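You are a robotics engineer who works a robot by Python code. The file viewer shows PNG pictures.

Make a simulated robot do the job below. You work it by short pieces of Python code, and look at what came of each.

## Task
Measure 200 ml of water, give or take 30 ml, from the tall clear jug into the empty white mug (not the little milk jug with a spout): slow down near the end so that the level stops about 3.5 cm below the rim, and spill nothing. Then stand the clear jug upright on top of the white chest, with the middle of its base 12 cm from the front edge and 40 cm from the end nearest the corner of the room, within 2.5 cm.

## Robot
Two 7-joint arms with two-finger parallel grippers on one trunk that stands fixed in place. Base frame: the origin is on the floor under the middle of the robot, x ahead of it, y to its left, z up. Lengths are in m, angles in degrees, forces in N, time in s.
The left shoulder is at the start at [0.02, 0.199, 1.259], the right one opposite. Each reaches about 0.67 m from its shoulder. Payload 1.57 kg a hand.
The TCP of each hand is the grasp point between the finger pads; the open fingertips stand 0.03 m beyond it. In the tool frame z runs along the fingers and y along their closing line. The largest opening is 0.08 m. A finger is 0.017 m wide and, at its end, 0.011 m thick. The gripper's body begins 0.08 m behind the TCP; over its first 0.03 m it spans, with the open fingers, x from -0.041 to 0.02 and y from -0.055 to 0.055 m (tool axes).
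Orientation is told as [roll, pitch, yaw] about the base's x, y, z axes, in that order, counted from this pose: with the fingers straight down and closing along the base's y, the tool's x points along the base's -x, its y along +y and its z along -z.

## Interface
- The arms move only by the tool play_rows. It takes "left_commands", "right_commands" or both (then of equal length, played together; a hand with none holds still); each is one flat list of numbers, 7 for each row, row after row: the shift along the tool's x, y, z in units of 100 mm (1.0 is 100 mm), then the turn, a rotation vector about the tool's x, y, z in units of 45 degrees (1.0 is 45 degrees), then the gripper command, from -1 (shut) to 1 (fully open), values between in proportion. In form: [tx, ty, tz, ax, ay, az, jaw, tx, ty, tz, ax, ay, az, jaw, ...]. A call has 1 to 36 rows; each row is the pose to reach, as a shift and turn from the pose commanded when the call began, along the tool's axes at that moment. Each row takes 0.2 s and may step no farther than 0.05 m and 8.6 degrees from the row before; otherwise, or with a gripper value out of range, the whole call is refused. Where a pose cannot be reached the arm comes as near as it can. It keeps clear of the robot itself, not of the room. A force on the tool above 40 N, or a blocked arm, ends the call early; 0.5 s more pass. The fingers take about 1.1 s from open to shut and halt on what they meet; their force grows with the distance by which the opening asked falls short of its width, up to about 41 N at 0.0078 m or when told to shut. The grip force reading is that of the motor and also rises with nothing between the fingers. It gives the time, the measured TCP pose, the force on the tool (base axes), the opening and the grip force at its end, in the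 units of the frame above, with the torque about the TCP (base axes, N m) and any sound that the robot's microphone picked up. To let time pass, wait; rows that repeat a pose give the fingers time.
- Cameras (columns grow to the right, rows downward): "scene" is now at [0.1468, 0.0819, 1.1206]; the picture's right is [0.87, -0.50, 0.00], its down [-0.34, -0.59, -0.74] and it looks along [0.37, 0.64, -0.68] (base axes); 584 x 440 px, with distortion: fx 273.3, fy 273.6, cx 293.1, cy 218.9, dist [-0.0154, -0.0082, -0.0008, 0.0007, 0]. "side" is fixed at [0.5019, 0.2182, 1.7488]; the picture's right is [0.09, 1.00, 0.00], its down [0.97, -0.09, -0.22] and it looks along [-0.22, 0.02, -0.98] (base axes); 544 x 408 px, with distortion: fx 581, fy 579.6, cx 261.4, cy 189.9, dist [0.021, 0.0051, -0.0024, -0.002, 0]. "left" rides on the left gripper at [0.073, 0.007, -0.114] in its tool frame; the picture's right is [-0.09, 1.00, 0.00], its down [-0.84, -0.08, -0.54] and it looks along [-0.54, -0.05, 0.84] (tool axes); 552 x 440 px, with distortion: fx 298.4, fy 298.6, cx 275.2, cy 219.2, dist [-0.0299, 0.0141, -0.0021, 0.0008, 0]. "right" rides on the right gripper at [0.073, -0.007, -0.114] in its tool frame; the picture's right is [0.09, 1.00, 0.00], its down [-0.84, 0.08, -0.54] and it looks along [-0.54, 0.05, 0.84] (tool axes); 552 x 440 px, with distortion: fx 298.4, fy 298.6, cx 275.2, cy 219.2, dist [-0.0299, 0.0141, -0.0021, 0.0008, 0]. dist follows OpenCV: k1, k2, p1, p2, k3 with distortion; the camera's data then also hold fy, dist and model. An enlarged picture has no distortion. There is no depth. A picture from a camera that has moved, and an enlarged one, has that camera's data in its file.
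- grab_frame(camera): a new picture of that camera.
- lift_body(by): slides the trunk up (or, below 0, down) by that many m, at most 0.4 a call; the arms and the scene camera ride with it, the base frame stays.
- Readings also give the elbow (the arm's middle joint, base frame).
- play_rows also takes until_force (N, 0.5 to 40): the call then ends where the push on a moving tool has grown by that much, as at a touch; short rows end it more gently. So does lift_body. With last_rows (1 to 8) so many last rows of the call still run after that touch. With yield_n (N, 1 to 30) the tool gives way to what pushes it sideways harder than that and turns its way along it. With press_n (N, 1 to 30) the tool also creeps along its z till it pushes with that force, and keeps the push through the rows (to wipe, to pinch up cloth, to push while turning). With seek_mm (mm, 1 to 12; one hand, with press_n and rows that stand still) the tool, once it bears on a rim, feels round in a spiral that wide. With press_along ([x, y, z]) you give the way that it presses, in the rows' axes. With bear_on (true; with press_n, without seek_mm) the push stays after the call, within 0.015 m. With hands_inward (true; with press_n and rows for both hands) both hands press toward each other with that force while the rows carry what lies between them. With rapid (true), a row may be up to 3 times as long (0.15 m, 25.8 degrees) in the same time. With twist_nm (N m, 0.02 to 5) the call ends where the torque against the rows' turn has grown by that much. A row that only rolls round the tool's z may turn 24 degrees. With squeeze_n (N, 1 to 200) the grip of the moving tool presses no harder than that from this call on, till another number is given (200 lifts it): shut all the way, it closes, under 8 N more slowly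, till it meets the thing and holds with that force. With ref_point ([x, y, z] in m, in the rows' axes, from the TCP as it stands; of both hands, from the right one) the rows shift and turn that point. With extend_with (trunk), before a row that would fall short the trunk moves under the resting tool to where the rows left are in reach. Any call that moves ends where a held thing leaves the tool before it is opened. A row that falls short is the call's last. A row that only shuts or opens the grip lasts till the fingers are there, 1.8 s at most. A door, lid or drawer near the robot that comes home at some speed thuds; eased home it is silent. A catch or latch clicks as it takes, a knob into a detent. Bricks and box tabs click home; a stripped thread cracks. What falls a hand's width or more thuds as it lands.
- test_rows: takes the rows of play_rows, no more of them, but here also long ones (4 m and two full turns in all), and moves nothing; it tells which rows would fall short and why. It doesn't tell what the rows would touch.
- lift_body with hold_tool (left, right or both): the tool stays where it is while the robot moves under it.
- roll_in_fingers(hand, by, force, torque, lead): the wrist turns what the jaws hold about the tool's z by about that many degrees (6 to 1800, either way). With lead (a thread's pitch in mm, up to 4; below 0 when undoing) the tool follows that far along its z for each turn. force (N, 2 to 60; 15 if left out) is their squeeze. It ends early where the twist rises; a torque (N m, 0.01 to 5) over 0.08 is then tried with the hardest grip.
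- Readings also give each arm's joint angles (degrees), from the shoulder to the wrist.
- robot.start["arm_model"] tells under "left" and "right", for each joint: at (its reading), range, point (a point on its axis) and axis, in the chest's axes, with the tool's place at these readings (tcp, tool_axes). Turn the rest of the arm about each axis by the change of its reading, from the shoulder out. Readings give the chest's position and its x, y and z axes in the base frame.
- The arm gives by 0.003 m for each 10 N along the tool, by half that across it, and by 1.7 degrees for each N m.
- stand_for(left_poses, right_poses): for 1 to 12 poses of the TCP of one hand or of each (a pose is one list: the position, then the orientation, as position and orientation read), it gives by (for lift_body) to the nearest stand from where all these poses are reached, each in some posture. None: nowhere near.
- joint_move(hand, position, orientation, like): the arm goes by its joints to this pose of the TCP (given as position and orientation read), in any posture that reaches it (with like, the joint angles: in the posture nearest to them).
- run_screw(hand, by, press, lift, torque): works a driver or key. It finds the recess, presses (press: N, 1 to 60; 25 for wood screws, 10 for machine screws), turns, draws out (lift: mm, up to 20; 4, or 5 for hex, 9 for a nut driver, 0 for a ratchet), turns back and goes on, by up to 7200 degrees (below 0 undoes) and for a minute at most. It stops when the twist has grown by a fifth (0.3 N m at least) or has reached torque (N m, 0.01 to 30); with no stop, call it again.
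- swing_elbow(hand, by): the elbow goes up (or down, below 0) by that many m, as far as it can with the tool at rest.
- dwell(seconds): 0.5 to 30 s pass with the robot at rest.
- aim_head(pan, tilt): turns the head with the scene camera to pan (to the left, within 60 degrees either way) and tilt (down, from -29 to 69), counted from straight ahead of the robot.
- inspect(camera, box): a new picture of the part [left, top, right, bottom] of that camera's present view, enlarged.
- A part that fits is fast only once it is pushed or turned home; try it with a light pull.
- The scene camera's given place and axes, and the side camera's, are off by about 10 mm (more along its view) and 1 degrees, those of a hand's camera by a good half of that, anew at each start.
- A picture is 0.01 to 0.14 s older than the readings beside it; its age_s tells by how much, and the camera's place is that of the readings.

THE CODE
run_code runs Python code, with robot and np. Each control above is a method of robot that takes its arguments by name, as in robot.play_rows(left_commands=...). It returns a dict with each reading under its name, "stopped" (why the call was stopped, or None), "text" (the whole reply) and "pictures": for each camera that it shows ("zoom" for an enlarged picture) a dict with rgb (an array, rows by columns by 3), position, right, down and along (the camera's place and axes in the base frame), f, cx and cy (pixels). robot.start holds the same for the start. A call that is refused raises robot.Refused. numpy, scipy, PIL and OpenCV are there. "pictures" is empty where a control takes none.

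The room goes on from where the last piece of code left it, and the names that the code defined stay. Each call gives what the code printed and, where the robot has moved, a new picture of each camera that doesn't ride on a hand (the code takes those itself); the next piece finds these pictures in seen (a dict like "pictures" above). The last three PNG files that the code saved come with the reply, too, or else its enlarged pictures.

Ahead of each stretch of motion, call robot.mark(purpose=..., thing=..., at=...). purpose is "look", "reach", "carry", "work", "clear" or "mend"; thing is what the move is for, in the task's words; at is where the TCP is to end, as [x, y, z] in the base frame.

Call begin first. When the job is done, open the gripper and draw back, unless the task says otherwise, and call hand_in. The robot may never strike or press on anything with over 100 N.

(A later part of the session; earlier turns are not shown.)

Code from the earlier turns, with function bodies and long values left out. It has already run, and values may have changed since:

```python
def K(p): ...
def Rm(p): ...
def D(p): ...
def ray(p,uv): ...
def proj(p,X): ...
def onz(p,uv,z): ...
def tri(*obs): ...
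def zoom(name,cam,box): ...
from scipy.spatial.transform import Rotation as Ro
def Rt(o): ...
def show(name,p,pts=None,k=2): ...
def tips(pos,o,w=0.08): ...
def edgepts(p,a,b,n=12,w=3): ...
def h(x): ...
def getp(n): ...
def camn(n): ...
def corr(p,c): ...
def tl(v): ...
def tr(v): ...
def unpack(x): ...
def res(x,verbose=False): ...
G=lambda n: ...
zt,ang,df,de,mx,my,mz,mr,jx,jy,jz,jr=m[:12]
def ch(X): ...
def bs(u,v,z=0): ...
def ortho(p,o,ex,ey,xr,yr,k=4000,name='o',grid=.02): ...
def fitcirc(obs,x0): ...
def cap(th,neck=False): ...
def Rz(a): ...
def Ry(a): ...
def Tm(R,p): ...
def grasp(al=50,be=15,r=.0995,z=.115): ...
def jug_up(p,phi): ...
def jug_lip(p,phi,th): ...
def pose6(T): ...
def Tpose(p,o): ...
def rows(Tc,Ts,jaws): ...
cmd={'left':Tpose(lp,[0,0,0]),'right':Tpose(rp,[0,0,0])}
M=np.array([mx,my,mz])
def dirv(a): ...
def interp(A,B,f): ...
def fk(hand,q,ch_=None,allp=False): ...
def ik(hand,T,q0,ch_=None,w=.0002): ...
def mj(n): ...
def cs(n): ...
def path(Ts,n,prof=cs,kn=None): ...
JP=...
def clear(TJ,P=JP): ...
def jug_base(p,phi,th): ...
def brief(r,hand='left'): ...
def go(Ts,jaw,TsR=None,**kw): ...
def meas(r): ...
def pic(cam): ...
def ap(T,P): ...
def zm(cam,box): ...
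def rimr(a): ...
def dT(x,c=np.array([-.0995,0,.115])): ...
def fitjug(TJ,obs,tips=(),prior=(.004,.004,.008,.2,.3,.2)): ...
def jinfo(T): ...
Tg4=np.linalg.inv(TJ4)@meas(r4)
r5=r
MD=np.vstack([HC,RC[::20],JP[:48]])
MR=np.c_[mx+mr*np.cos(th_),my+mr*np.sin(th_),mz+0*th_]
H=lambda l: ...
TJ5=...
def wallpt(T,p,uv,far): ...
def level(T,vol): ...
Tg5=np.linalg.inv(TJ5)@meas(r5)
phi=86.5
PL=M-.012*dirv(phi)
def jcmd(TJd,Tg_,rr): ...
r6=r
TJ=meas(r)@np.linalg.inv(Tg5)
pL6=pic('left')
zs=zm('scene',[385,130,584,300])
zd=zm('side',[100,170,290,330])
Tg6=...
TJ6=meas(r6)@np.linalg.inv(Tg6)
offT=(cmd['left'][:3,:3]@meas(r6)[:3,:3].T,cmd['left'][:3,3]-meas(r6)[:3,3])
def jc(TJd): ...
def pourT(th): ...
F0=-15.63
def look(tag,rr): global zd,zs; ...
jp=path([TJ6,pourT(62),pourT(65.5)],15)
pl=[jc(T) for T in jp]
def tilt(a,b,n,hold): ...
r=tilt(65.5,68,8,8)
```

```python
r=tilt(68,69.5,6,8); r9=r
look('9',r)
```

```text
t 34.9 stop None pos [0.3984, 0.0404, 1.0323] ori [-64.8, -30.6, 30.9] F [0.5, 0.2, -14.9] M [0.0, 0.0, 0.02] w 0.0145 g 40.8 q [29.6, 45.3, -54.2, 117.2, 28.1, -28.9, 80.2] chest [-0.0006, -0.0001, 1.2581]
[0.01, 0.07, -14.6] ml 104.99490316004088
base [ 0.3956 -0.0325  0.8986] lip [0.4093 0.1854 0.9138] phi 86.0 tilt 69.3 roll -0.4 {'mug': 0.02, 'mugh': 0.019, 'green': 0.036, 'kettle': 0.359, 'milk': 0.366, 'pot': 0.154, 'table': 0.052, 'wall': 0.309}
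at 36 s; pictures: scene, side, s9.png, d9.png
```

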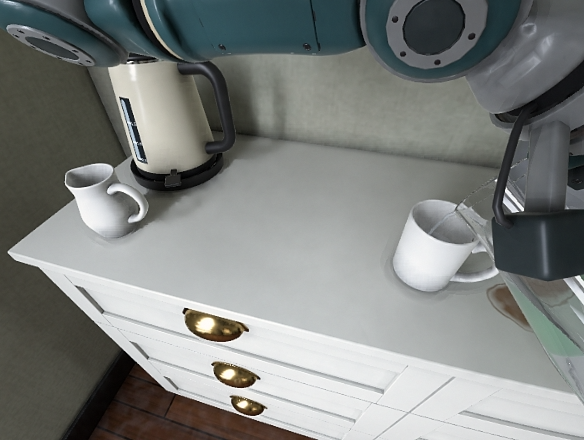

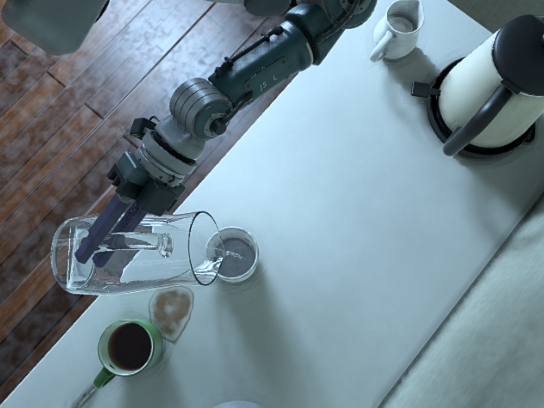

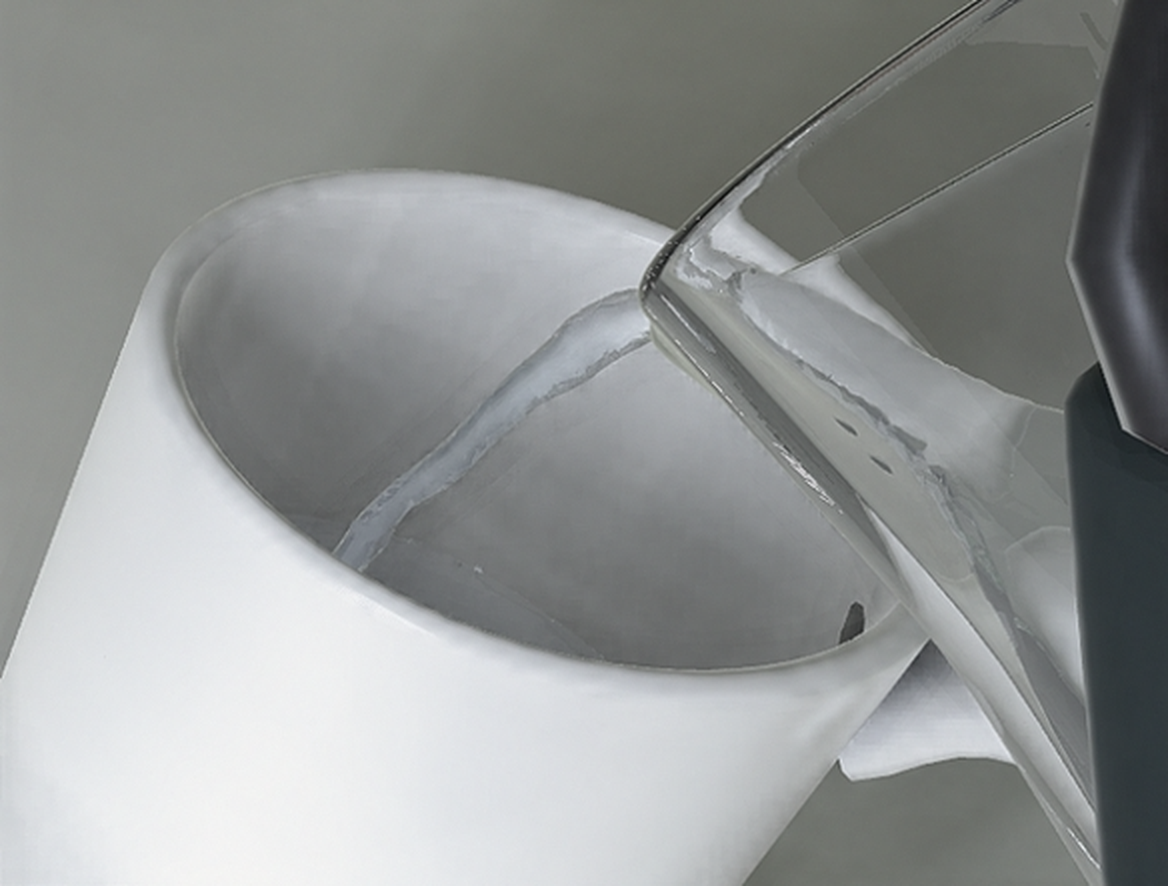

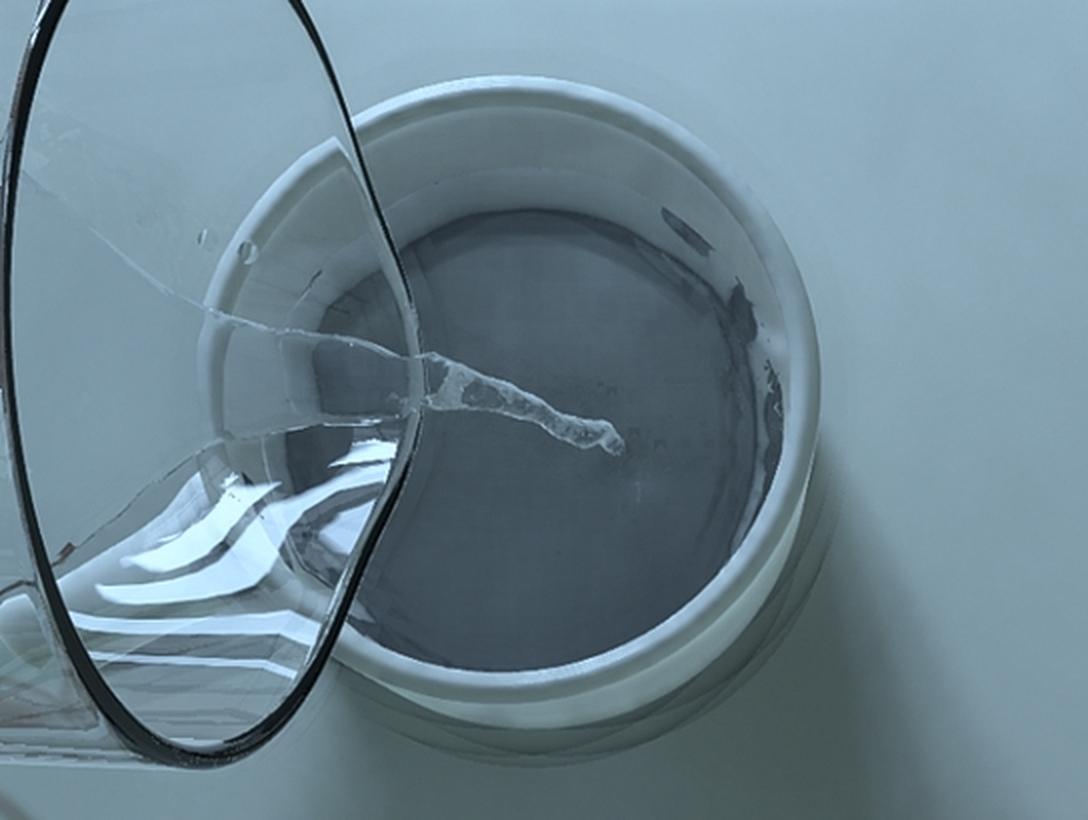

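```python
def mugdepth(p,uv,taper=0.03):
    o,d=ray(p,uv);rr_=mr
    for _ in range(3):
        a=d[:2]@d[:2];b=2*d[:2]@(o[:2]-[mx,my]);c=((o[:2]-[mx,my])**2).sum()-rr_**2
        t=(-b+np.sqrt(b*b-4*a*c))/(2*a);dep=mz-(o+t*d)[2];rr_=mr-taper*dep
    return round(float(dep),4)
print([mugdepth(zs,uv) for uv in H([(290,515),(410,540),(480,570),(560,620),(600,655)])])
r=tilt(69.5,70.1,3,8); r10=r
zs=zm('scene',[398,185,500,262]);show('s10',zs)
```

```text
[0.0511, 0.0515, 0.0517, 0.052, 0.0522]
t 38.0 stop None pos [0.3979, 0.0425, 1.0338] ori [-65.4, -30.3, 31.2] F [-0.3, -0.4, -13.6] M [0.01, 0.02, 0.04] w 0.0145 g 41.0 q [29.4, 45.7, -54.0, 117.1, 28.5, -27.9, 80.3] chest [-0.0006, -0.0001, 1.2581]
[0.28, 0.22, -14.17] ml 148.82772680937825
at 38 s; pictures: scene, side, s10.png
```

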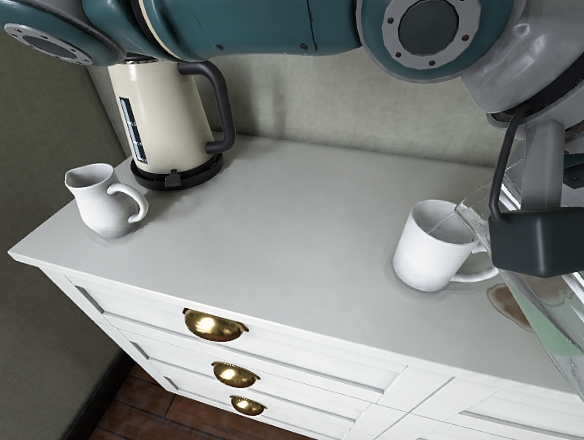

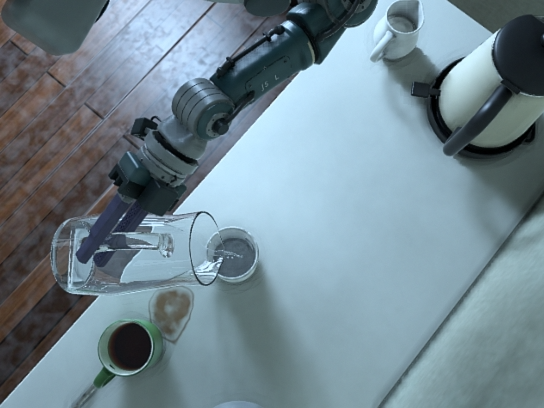

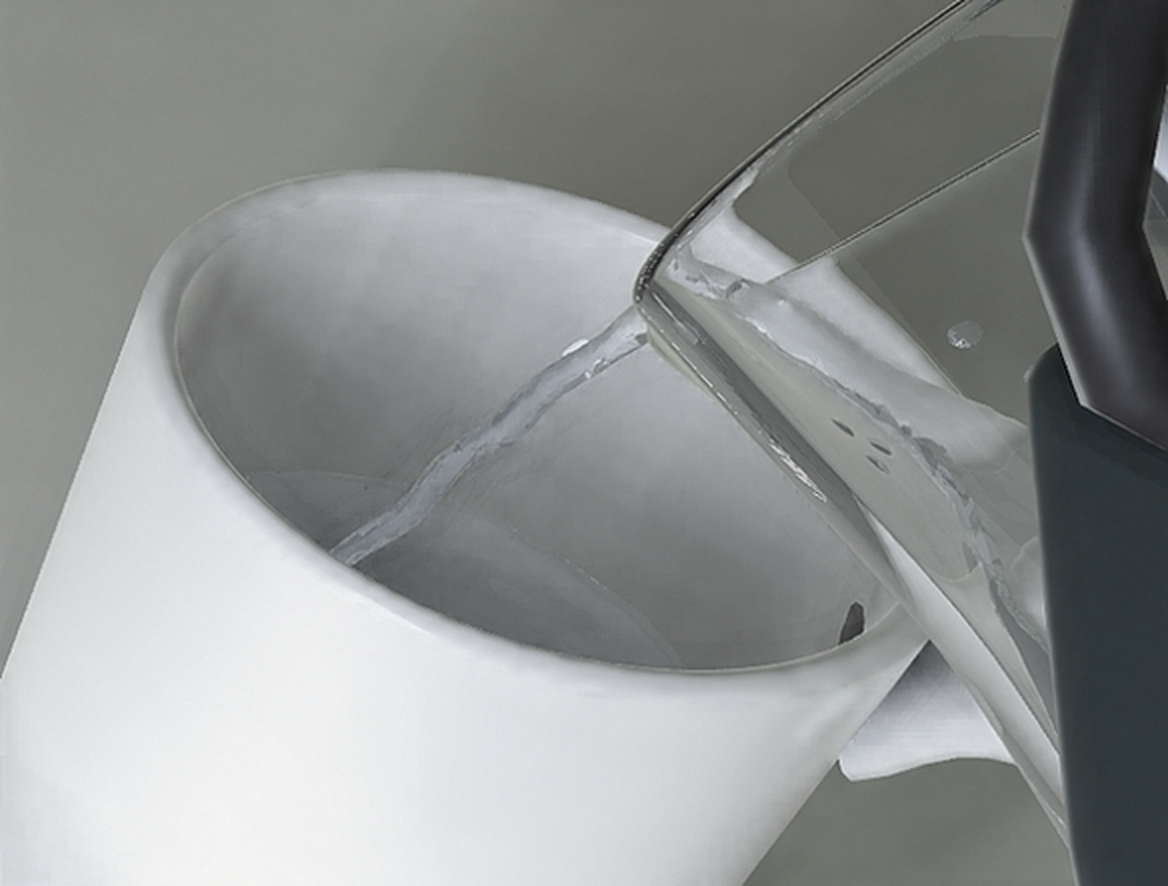

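```python
print([mugdepth(zs,uv) for uv in H([(250,473),(330,474),(400,486),(513,532),(590,577),(680,660)])])
r=tilt(70.1,70.5,2,9); r11=r
zs=zm('scene',[398,185,500,262]);show('s11',zs)
```

```text
[0.0438, 0.0439, 0.0438, 0.0444, 0.0442, 0.0437]
t 40.5 stop None pos [0.3979, 0.0425, 1.0349] ori [-65.9, -29.9, 31.5] F [-0.6, -0.2, -14.2] M [-0.02, -0.01, 0.0] w 0.0145 g 40.8 q [29.2, 46.0, -53.9, 117.1, 28.8, -27.2, 80.4] chest [-0.0006, -0.0001, 1.2581]
[0.17, -0.14, -14.15] ml 150.86646279306834
at 41 s; pictures: scene, side, s11.png
```

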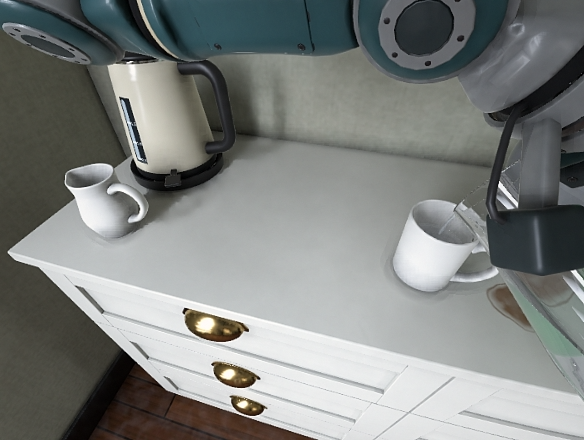

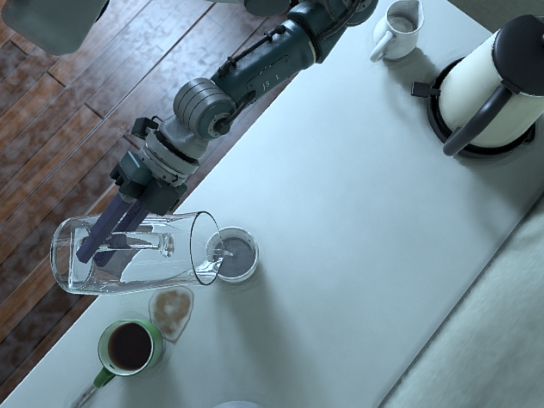

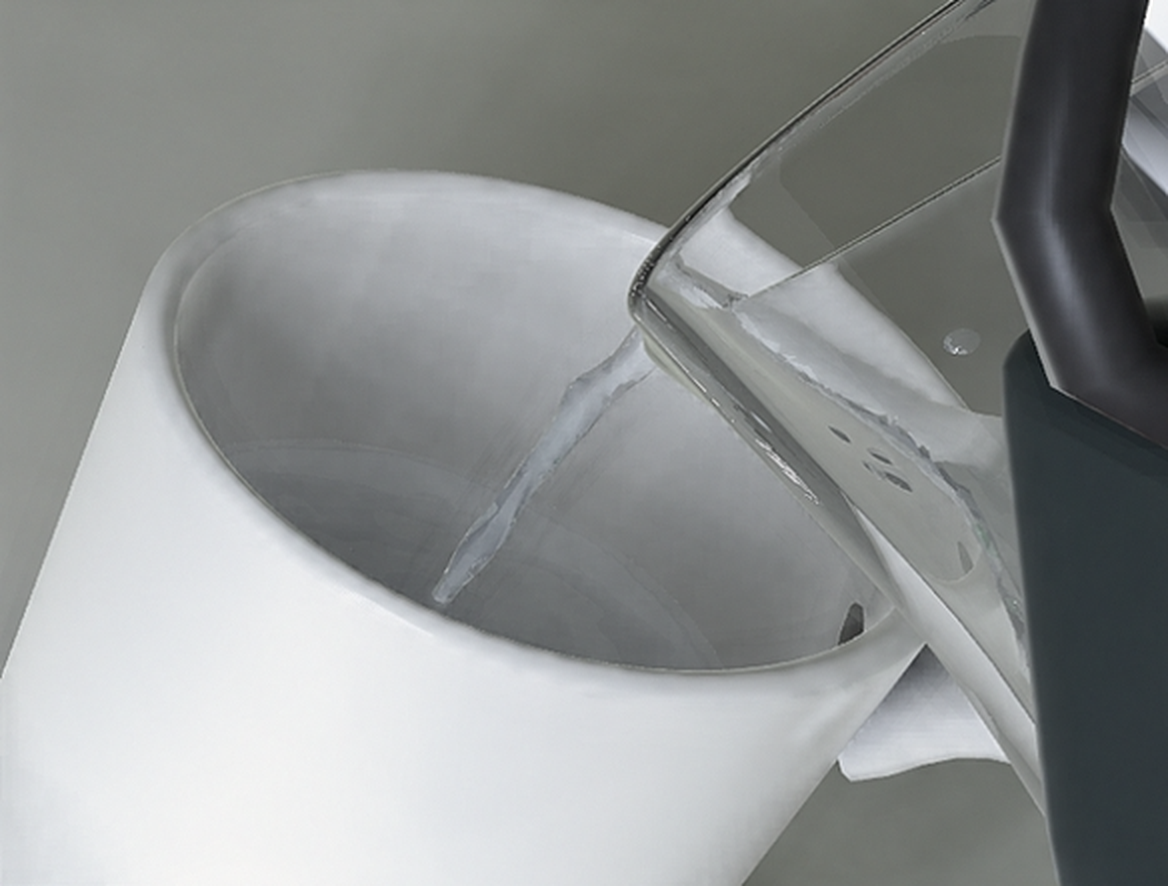

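```python
print([mugdepth(zs,uv) for uv in H([(228,447),(300,438),(400,452),(480,478),(560,520),(650,578),(720,660)])])
r=tilt(70.5,70.9,2,9); r12=r
zs=zm('scene',[398,185,500,262]);show('s12',zs)
```

```text
[0.0386, 0.0382, 0.0386, 0.0389, 0.0395, 0.0387, 0.0385]
t 43.1 stop None pos [0.3981, 0.0435, 1.0348] ori [-66.3, -29.6, 31.7] F [-0.3, 0.3, -14.3] M [0.02, -0.03, -0.02] w 0.0145 g 41.5 q [29.1, 46.3, -53.7, 117.3, 29.3, -26.9, 80.5] chest [-0.0006, -0.0001, 1.2581]
[0.05, -0.11, -13.67] ml 199.79612640163106
at 43 s; pictures: scene, side, s12.png
```

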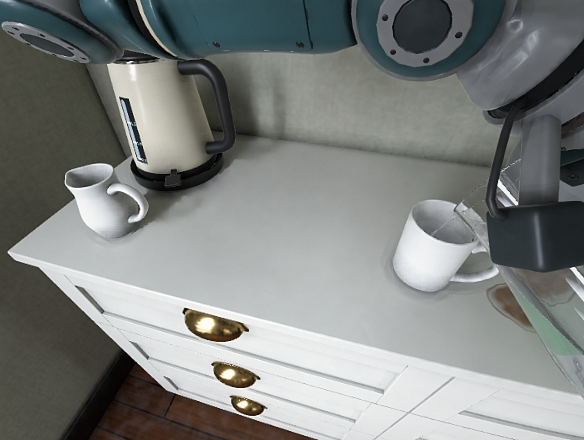

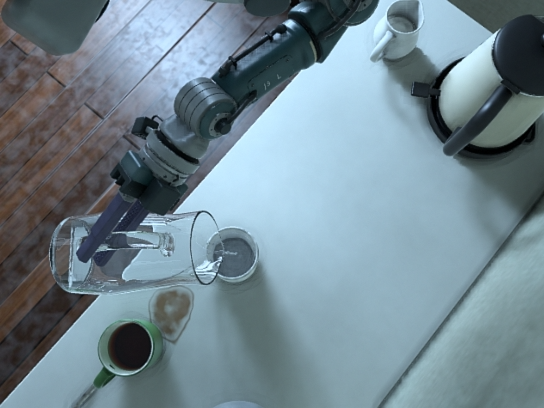

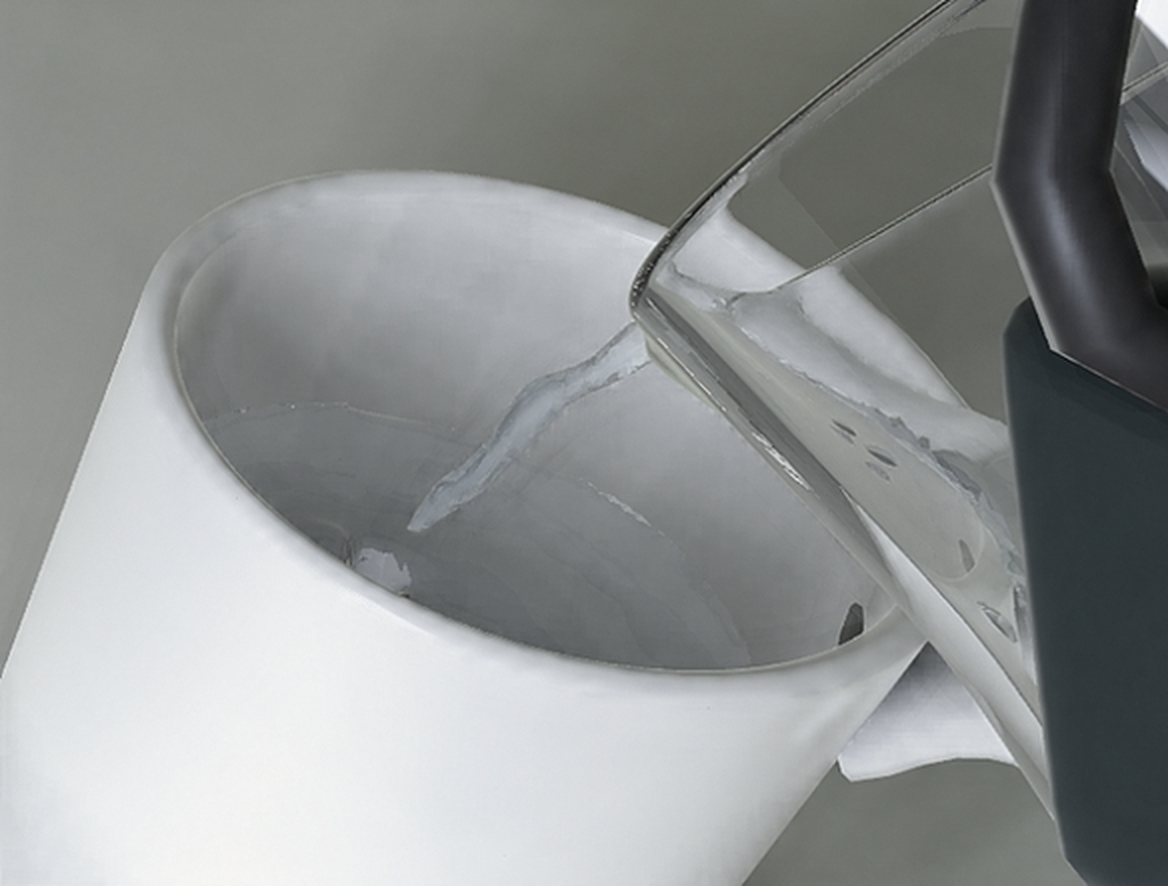

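```python
pl=[jc(pourT(t)) for t in (69.8,68,65.8,63.4,61,59,57.7,57.1,57)]
robot.mark(purpose='work',thing='stop the pour from the tall clear jug',at=pose6(pl[-1])[:3])
r=go(pl+[pl[-1]]*10,-1); brief(r); r13=r; print(r['left_mean force'],'ml',(r['left_mean force'][2]-F0)/9.81*1000)
print([mugdepth(zs,uv) for uv in H([(205,420),(290,405),(400,418),(530,455),(600,492),(650,523),(748,655)])])
look('13',r)
```

```text
t 47.3 stop None pos [0.3959, 0.0176, 1.0187] ori [-52.5, -36.7, 24.0] F [-0.2, -0.1, -13.2] M [-0.2, -0.01, 0.01] w 0.0145 g 41.5 q [34.5, 37.9, -58.8, 118.3, 20.9, -45.7, 79.3] chest [-0.0016, 0.0, 1.2586]
[-0.14, -0.17, -13.54] ml 213.04791029561687
[0.0325, 0.0327, 0.0336, 0.0331, 0.0331, 0.0327, 0.0343]
base [ 0.3947 -0.0262  0.8729] lip [0.4081 0.1838 0.9327] phi 86.2 tilt 57.4 roll -0.1 {'mug': 0.031, 'mugh': 0.021, 'green': 0.034, 'kettle': 0.364, 'milk': 0.373, 'pot': 0.156, 'table': 0.031, 'wall': 0.317}
at 47 s; pictures: scene, side, s13.png, d13.png
```

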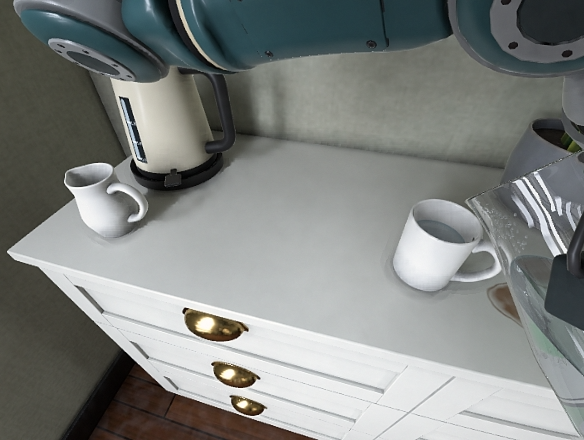

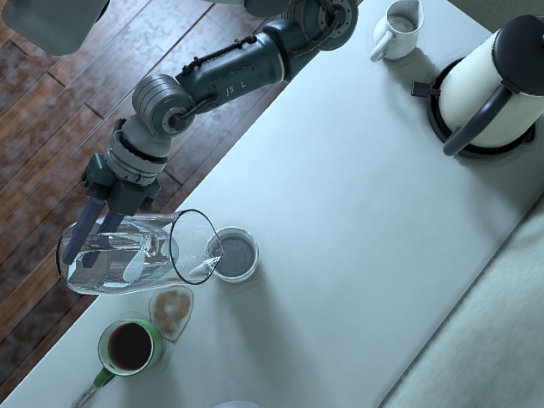

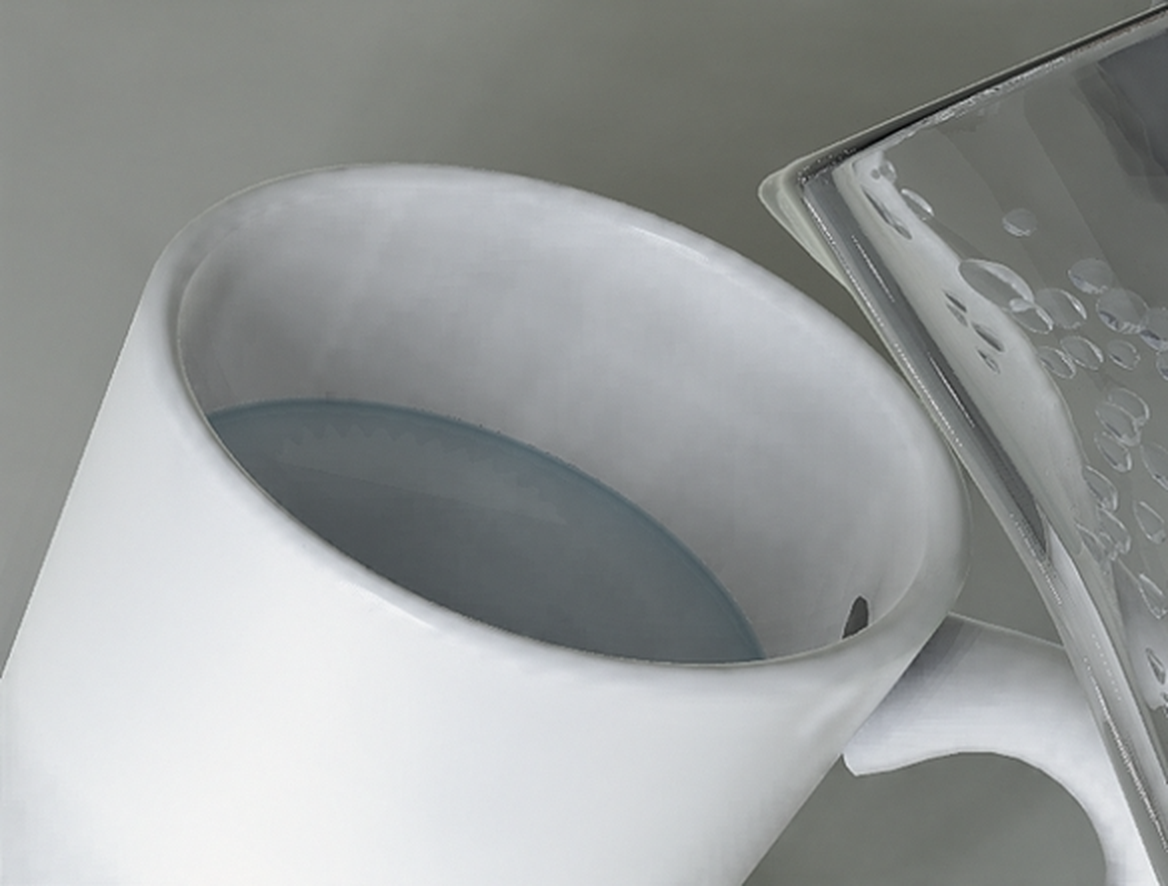

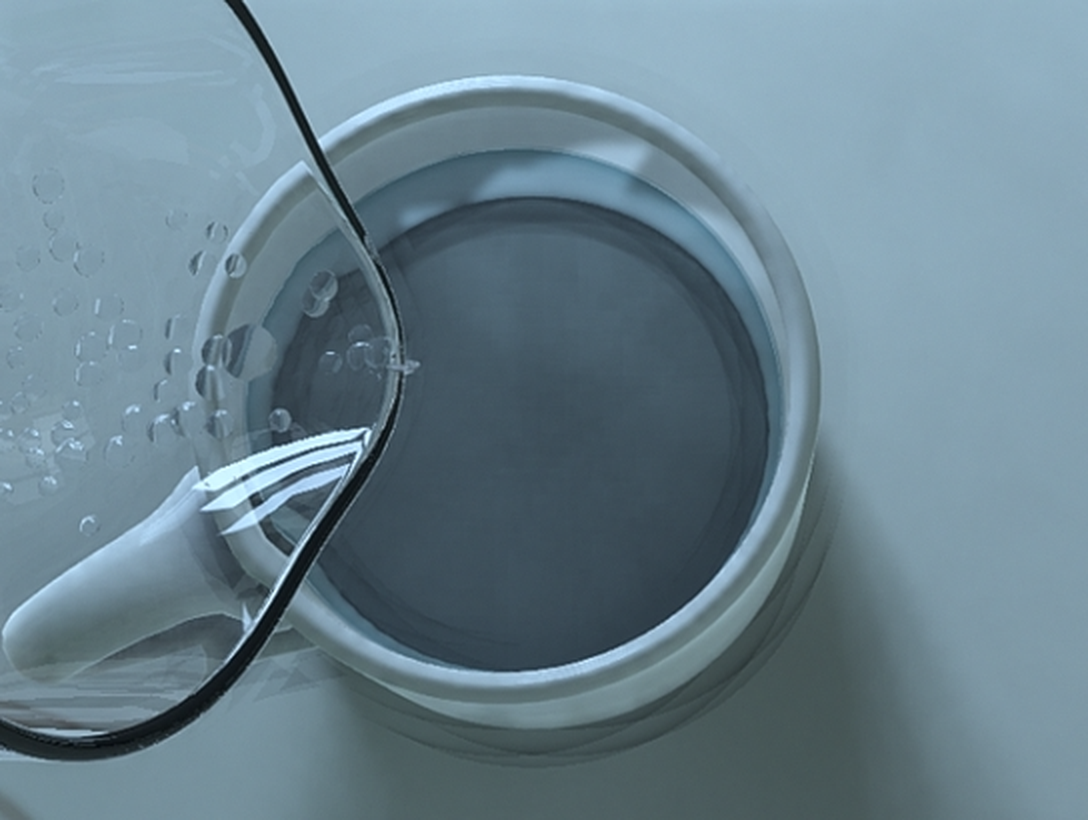

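```python
print('depth',[mugdepth(zs,uv) for uv in H([(210,413),(310,399),(420,410),(540,452),(640,510),(720,585),(762,655)])])
TJ13=meas(r13)@np.linalg.inv(Tg6)
TGT=bs(.4,.12);phf=145
jk=[TJ13,jug_lip(PL+[0,0,.13],88,42),jug_base([.388,.11,zt+.15],101,22),jug_base([.34,.255,zt+.13],124,6),jug_base([.275,.322,zt+.075],141,0),jug_up(TGT+[0,0,.028],phf)]
n=32;jp=path(jk,n)
TgU=interp(Tg6,Tg4,.7)
offr=Ro.from_matrix(cmd['left'][:3,:3]@meas(r13)[:3,:3].T).as_rotvec();offp=cmd['left'][:3,3]-meas(r13)[:3,3];print(offp,np.degrees(offr))
pl=[]
for T,f in zip(jp,cs(n)):
    tl_=np.degrees(np.arccos(T[2,2]));A=T@interp(Tg6,TgU,np.clip((45-tl_)/35,0,1))
    pl.append(Tm(Ro.from_rotvec(offr*(1-f)).as_matrix()@A[:3,:3],A[:3,3]+offp*(1-f)))
for T in jp[1::3]: jinfo(T)
TF=jug_up(TGT,phf)@TgU
more=[TF,TF@Tm(np.eye(3),[0,0,-.04]),TF@Tm(np.eye(3),[0,0,-.075]),Tm(TF[:3,:3],ap(TF,[0,0,-.09])[0]+[.02,0,.06])]
print(robot.test_rows(left_commands=rows(cmd['left'],pl+more,-1))['text'])
q=np.array(r13['left_joint angles'])
for T in pl[1::3]+more:
    q,e=ik('left',T,q);print(np.round(q),round(e,4),'cam',ap(T,[.073,.007,-.114])[0],'wrist',ap(T,[0,0,-.21])[0],'elbow',fk('left',q,allp=True)[1][3])
```

```text
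depth [0.0324, 0.0327, 0.0327, 0.033, 0.033, 0.033, 0.0332]
[-0.002  0.001  0.   ] [ 0.4751  0.0187 -0.1318]
base [ 0.3954 -0.0248  0.8766] lip [0.4085 0.1835 0.942 ] phi 86.3 tilt 55.9 roll -0.1 {'mug': 0.037, 'mugh': 0.026, 'green': 0.034, 'kettle': 0.365, 'milk': 0.375, 'pot': 0.156, 'table': 0.035, 'wall': 0.317}
base [ 0.3987 -0.016   0.8949] lip [0.4091 0.1823 0.9867] phi 86.9 tilt 48.4 roll -0.1 {'mug': 0.06, 'mugh': 0.046, 'green': 0.036, 'kettle': 0.367, 'milk': 0.388, 'pot': 0.156, 'table': 0.056, 'wall': 0.32}
base [0.3997 0.0077 0.9176] lip [0.4029 0.1873 1.0426] phi 89.0 tilt 38.4 roll 0.0 {'mug': 0.071, 'mugh': 0.053, 'green': 0.041, 'kettle': 0.361, 'milk': 0.4, 'pot': 0.161, 'table': 0.086, 'wall': 0.322}
base [0.3947 0.0611 0.9405] lip [0.3816 0.2159 1.0945] phi 95.0 tilt 28.5 roll 0.1 {'mug': 0.047, 'mugh': 0.037, 'green': 0.067, 'kettle': 0.329, 'milk': 0.39, 'pot': 0.171, 'table': 0.116, 'wall': 0.314}
base [0.3847 0.1281 0.9481] lip [0.3546 0.2544 1.1242] phi 103.4 tilt 19.7 roll -0.0 {'mug': 0.037, 'mugh': 0.051, 'green': 0.104, 'kettle': 0.289, 'milk': 0.346, 'pot': 0.172, 'table': 0.131, 'wall': 0.3}
base [0.3649 0.1989 0.9407] lip [0.3232 0.2936 1.1335] phi 113.9 tilt 11.5 roll 0.1 {'mug': 0.042, 'mugh': 0.065, 'green': 0.15, 'kettle': 0.245, 'milk': 0.288, 'pot': 0.189, 'table': 0.131, 'wall': 0.285}
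base [0.3378 0.2587 0.9274] lip [0.2902 0.3272 1.1296] phi 124.8 tilt 5.7 roll 0.0 {'mug': 0.039, 'mugh': 0.09, 'green': 0.203, 'kettle': 0.203, 'milk': 0.23, 'pot': 0.209, 'table': 0.124, 'wall': 0.266}
base [0.2991 0.3017 0.9005] lip [0.2504 0.3505 1.1082] phi 135.3 tilt 1.6 roll 0.1 {'mug': 0.055, 'mugh': 0.133, 'green': 0.236, 'kettle': 0.157, 'milk': 0.172, 'pot': 0.233, 'table': 0.1, 'wall': 0.264}
base [0.2722 0.3243 0.8684] lip [0.223  0.3631 1.0781] phi 141.7 tilt -0.1 roll -0.0 {'mug': 0.073, 'mugh': 0.142, 'green': 0.255, 'kettle': 0.128, 'milk': 0.136, 'pot': 0.256, 'table': 0.07, 'wall': 0.267}
base [0.2611 0.3327 0.8383] lip [0.2103 0.369  1.048 ] phi 144.3 tilt -0.1 roll -0.0 {'mug': 0.068, 'mugh': 0.145, 'green': 0.26, 'kettle': 0.117, 'milk': 0.122, 'pot': 0.267, 'table': 0.04, 'wall': 0.269}
base [0.258  0.3345 0.8265] lip [0.2064 0.3707 1.036 ] phi 145.0 tilt 0.0 roll 0.0 {'mug': 0.068, 'mugh': 0.145, 'green': 0.261, 'kettle': 0.115, 'milk': 0.118, 'pot': 0.27, 'table': 0.028, 'wall': 0.27}
every row is in reach
[ 35.  37. -59. 120.  21. -49.  79.] 0.0 cam [0.2676 0.0631 1.0325] wrist [0.2568 0.1338 1.13  ] elbow [0.1494 0.3263 1.101 ]
[ 43.  32. -61. 122.  22. -64.  78.] 0.0 cam [0.269  0.0498 1.0597] wrist [0.2568 0.1071 1.1653] elbow [0.1755 0.3066 1.11  ]
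[ 52.  25. -64. 122.  23. -82.  77.] 0.0001 cam [0.2679 0.0385 1.0904] wrist [0.2532 0.0748 1.2046] elbow [0.2059 0.2782 1.1279]
[  59.   21.  -65.  123.   24. -100.   77.] 0.0 cam [0.2641 0.0469 1.1157] wrist [0.2473 0.0594 1.2347] elbow [0.2243 0.2633 1.1488]
[  62.   21.  -66.  122.   24. -112.   78.] 0.0 cam [0.2645 0.0676 1.1202] wrist [0.2501 0.0576 1.2398] elbow [0.2295 0.2641 1.1595]
[  72.   27.  -79.  119.   33. -115.   89.] 0.0001 cam [0.2689 0.0948 1.1064] wrist [0.2639 0.0652 1.2235] elbow [0.2357 0.2838 1.193 ]
[  77.   31.  -90.  116.   39. -115.   97.] 0.0001 cam [0.2729 0.1246 1.0862] wrist [0.2802 0.0848 1.2001] elbow [0.2324 0.3018 1.2099]
[  75.   35.  -96.  113.   41. -115.  105.] 0.0 cam [0.2681 0.1504 1.0541] wrist [0.2883 0.1073 1.1651] elbow [0.2232 0.3164 1.204 ]
[  71.   38.  -98.  110.   39. -113.  109.] 0.0 cam [0.2618 0.1673 1.0191] wrist [0.2891 0.1246 1.1287] elbow [0.2127 0.3249 1.1877]
[  67.   38. -100.  106.   37. -110.  112.] 0.0 cam [0.2582 0.1753 0.9889] wrist [0.2875 0.1338 1.0985] elbow [0.2062 0.3264 1.1744]
[  65.   38. -101.  105.   36. -109.  113.] 0.0 cam [0.2568 0.1774 0.9774] wrist [0.2864 0.1365 1.0872] elbow [0.204  0.326  1.1694]
[  62.   36. -102.   99.   33. -104.  114.] 0.0 cam [0.2568 0.1774 0.9494] wrist [0.2864 0.1365 1.0592] elbow [0.2026 0.3181 1.1566]
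[  64.   33. -100.  105.   36. -113.  116.] 0.0 cam [0.2466 0.1504 0.9771] wrist [0.2762 0.1095 1.0868] elbow [0.2108 0.3087 1.161 ]
[  73.   29. -106.  109.   48. -115.  125.] 0.0001 cam [0.2376 0.1267 1.0013] wrist [0.2672 0.0858 1.1111] elbow [0.2304 0.2917 1.1867]
[  90.   26. -109.  112.   64. -115.  125.] 0.0 cam [0.2538 0.1166 1.0717] wrist [0.2834 0.0757 1.1814] elbow [0.2456 0.2836 1.2508]
at 47 s; pictures: scene, side
```

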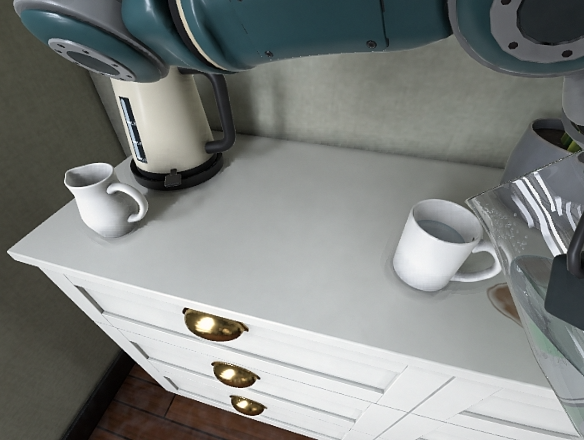

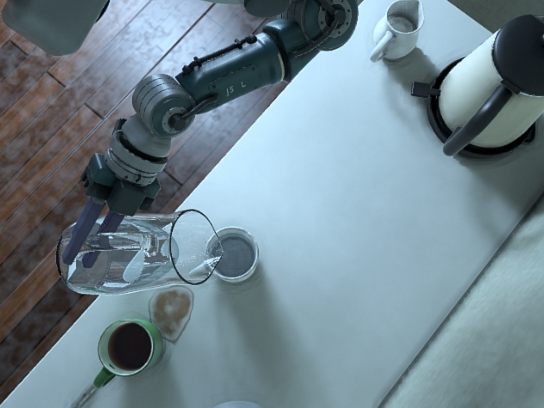

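```python
def segd(P,a,b):
    t=np.clip((P-a)@(b-a)/((b-a)@(b-a)),0,1);return np.linalg.norm(P-a-t[:,None]*(b-a),axis=1).min()
def mk(jk,n=32):
    jp=path(jk,n);pl=[]
    for T,f in zip(jp,cs(n)):
        tl_=np.degrees(np.arccos(T[2,2]));A=T@interp(Tg6,TgU,np.clip((45-tl_)/35,0,1))
        pl.append(Tm(Ro.from_rotvec(offr*(1-f)).as_matrix()@A[:3,:3],A[:3,3]+offp*(1-f)))
    return jp,pl
def ev(jp,pl):
    q=np.array(r13['left_joint angles'])
    for i,(TJ_,T) in enumerate(zip(jp,pl)):
        q,e=ik('left',T,q)
        if i%3==1:
            ps=fk('left',q,allp=True)[1];W=ap(TJ_,JP);c=clear(TJ_)
            print(np.round(q),'base',TJ_[:3,3].round(3),'wrist',ps[5].round(3),'fore %.3f upper %.3f'%(segd(W,ps[3],ps[5]),segd(W,ps[1],ps[3])),c['mug'],c['mugh'],c['green'],c['table'])
ev(jp,pl)
jk2=[TJ13,jug_lip(PL+[0,0,.115],88,44),jug_base([.385,.10,zt+.15],101,30),jug_base([.335,.235,zt+.13],122,19),jug_base([.28,.312,zt+.07],138,6),jug_up(TGT+[0,0,.028],142)]
jp2,pl2=mk(jk2);print();ev(jp2,pl2)
print(robot.test_rows(left_commands=rows(cmd['left'],pl2,-1))['text'])
```

```text
[ 35.  37. -59. 120.  21. -49.  79.] base [ 0.395 -0.025  0.877] wrist [0.257 0.134 1.13 ] fore 0.155 upper 0.291 0.037 0.026 0.034 0.035
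[ 43.  32. -61. 122.  22. -64.  78.] base [ 0.399 -0.016  0.895] wrist [0.257 0.107 1.165] fore 0.155 upper 0.255 0.06 0.046 0.036 0.056
[ 52.  25. -64. 122.  23. -82.  77.] base [0.4   0.008 0.918] wrist [0.253 0.075 1.205] fore 0.146 upper 0.203 0.071 0.053 0.041 0.086
[  59.   21.  -65.  123.   24. -100.   77.] base [0.395 0.061 0.941] wrist [0.247 0.059 1.235] fore 0.120 upper 0.148 0.047 0.037 0.067 0.116
[  62.   21.  -66.  122.   24. -112.   78.] base [0.385 0.128 0.948] wrist [0.25  0.058 1.24 ] fore 0.093 upper 0.108 0.037 0.051 0.104 0.131
[  72.   27.  -79.  119.   33. -115.   89.] base [0.365 0.199 0.941] wrist [0.264 0.065 1.223] fore 0.080 upper 0.090 0.042 0.065 0.15 0.131
[  77.   31.  -90.  116.   39. -115.   97.] base [0.338 0.259 0.927] wrist [0.28  0.085 1.2  ] fore 0.081 upper 0.090 0.039 0.09 0.203 0.124
[  75.   35.  -96.  113.   41. -115.  105.] base [0.299 0.302 0.901] wrist [0.288 0.107 1.165] fore 0.085 upper 0.097 0.055 0.133 0.236 0.1
[  71.   38.  -98.  110.   39. -113.  109.] base [0.272 0.324 0.868] wrist [0.289 0.125 1.129] fore 0.092 upper 0.110 0.073 0.142 0.255 0.07
[  67.   38. -100.  106.   37. -110.  112.] base [0.261 0.333 0.838] wrist [0.287 0.134 1.098] fore 0.102 upper 0.126 0.068 0.145 0.26 0.04
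[  65.   38. -101.  105.   36. -109.  113.] base [0.258 0.335 0.827] wrist [0.286 0.137 1.087] fore 0.106 upper 0.133 0.068 0.145 0.261 0.028

[ 35.  37. -59. 119.  20. -49.  79.] base [ 0.396 -0.025  0.876] wrist [0.257 0.133 1.13 ] fore 0.155 upper 0.291 0.037 0.026 0.033 0.035
[ 42.  32. -61. 121.  21. -64.  78.] base [ 0.399 -0.016  0.891] wrist [0.257 0.105 1.163] fore 0.155 upper 0.255 0.059 0.044 0.035 0.053
[ 50.  27. -63. 123.  22. -80.  78.] base [0.399 0.009 0.914] wrist [0.252 0.083 1.199] fore 0.148 upper 0.209 0.066 0.049 0.04 0.081
[ 55.  26. -61. 128.  25. -96.  79.] base [0.392 0.062 0.941] wrist [0.241 0.085 1.233] fore 0.126 upper 0.158 0.046 0.036 0.069 0.113
[  57.   29.  -61.  131.   25. -108.   82.] base [0.379 0.126 0.948] wrist [0.234 0.095 1.241] fore 0.100 upper 0.119 0.029 0.047 0.11 0.124
[  57.   36.  -63.  134.   24. -115.   87.] base [0.355 0.193 0.938] wrist [0.229 0.113 1.231] fore 0.080 upper 0.091 0.034 0.071 0.158 0.119
[  68.   43.  -80.  133.   32. -115.  102.] base [0.327 0.25  0.923] wrist [0.236 0.124 1.212] fore 0.084 upper 0.095 0.043 0.095 0.208 0.108
[  71.   43.  -91.  125.   34. -115.  109.] base [0.297 0.292 0.892] wrist [0.252 0.127 1.172] fore 0.090 upper 0.106 0.052 0.129 0.245 0.083
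[  66.   42.  -95.  117.   33. -113.  110.] base [0.275 0.318 0.861] wrist [0.266 0.132 1.131] fore 0.094 upper 0.113 0.072 0.142 0.256 0.058
[  63.   40.  -97.  110.   32. -111.  110.] base [0.262 0.331 0.836] wrist [0.274 0.135 1.099] fore 0.100 upper 0.122 0.067 0.144 0.259 0.036
[  62.   39.  -98.  107.   31. -110.  110.] base [0.258 0.335 0.827] wrist [0.276 0.135 1.087] fore 0.102 upper 0.125 0.068 0.144 0.26 0.028
every row is in reach
at 47 s; pictures: scene, side
```

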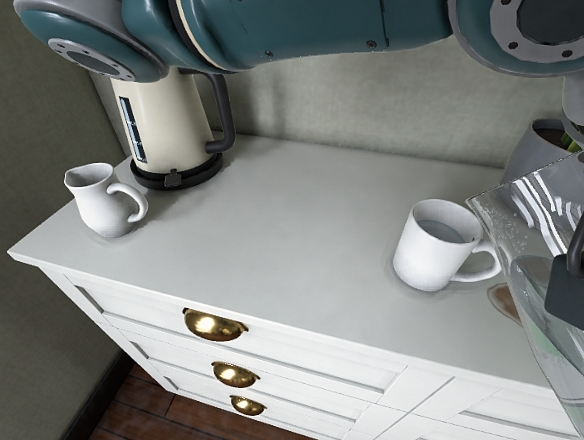

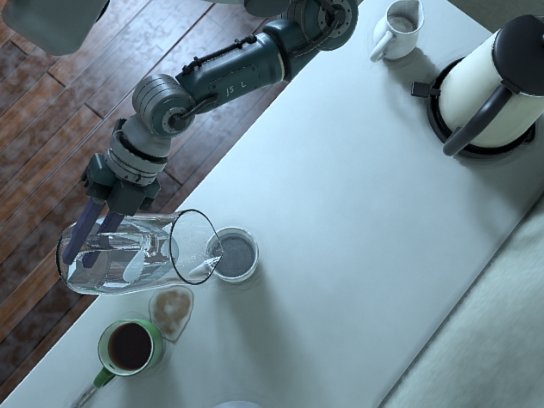

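```python
jp,pl=mk(jk,33)
robot.mark(purpose='carry',thing='tall clear jug',at=pose6(pl[-1])[:3])
r=go(pl,-1); brief(r); r14=r; print(r['left_elbow'])
TJ=meas(r)@np.linalg.inv(TgU); jinfo(TJ)
pL14=pic('left'); show('l14',pL14,ap(TJ,MD))
zs=zm('scene',[130,20,440,330]);show('s14',zs,ap(TJ,MD))
zd=zm('side',[270,40,450,200]);show('d14',zd,ap(TJ,MD))
```

```text
t 55.8 stop None pos [0.3424, 0.2765, 0.942] ori [26.9, -38.9, 30.3] F [0.3, 0.6, -14.6] M [-0.67, -1.01, -0.01] w 0.016 g 40.9 q [74.6, 35.5, -112.2, 104.0, 43.5, -103.2, 119.2] chest [-0.0002, 0.0009, 1.2597]
[0.2196, 0.3171, 1.1921]
base [0.2605 0.332  0.8262] lip [0.2082 0.3689 1.0354] phi 145.2 tilt 0.3 roll 0.1 {'mug': 0.065, 'mugh': 0.142, 'green': 0.258, 'kettle': 0.118, 'milk': 0.122, 'pot': 0.268, 'table': 0.027, 'wall': 0.27}
at 56 s; pictures: scene, side, l14.png, s14.png, d14.png
```

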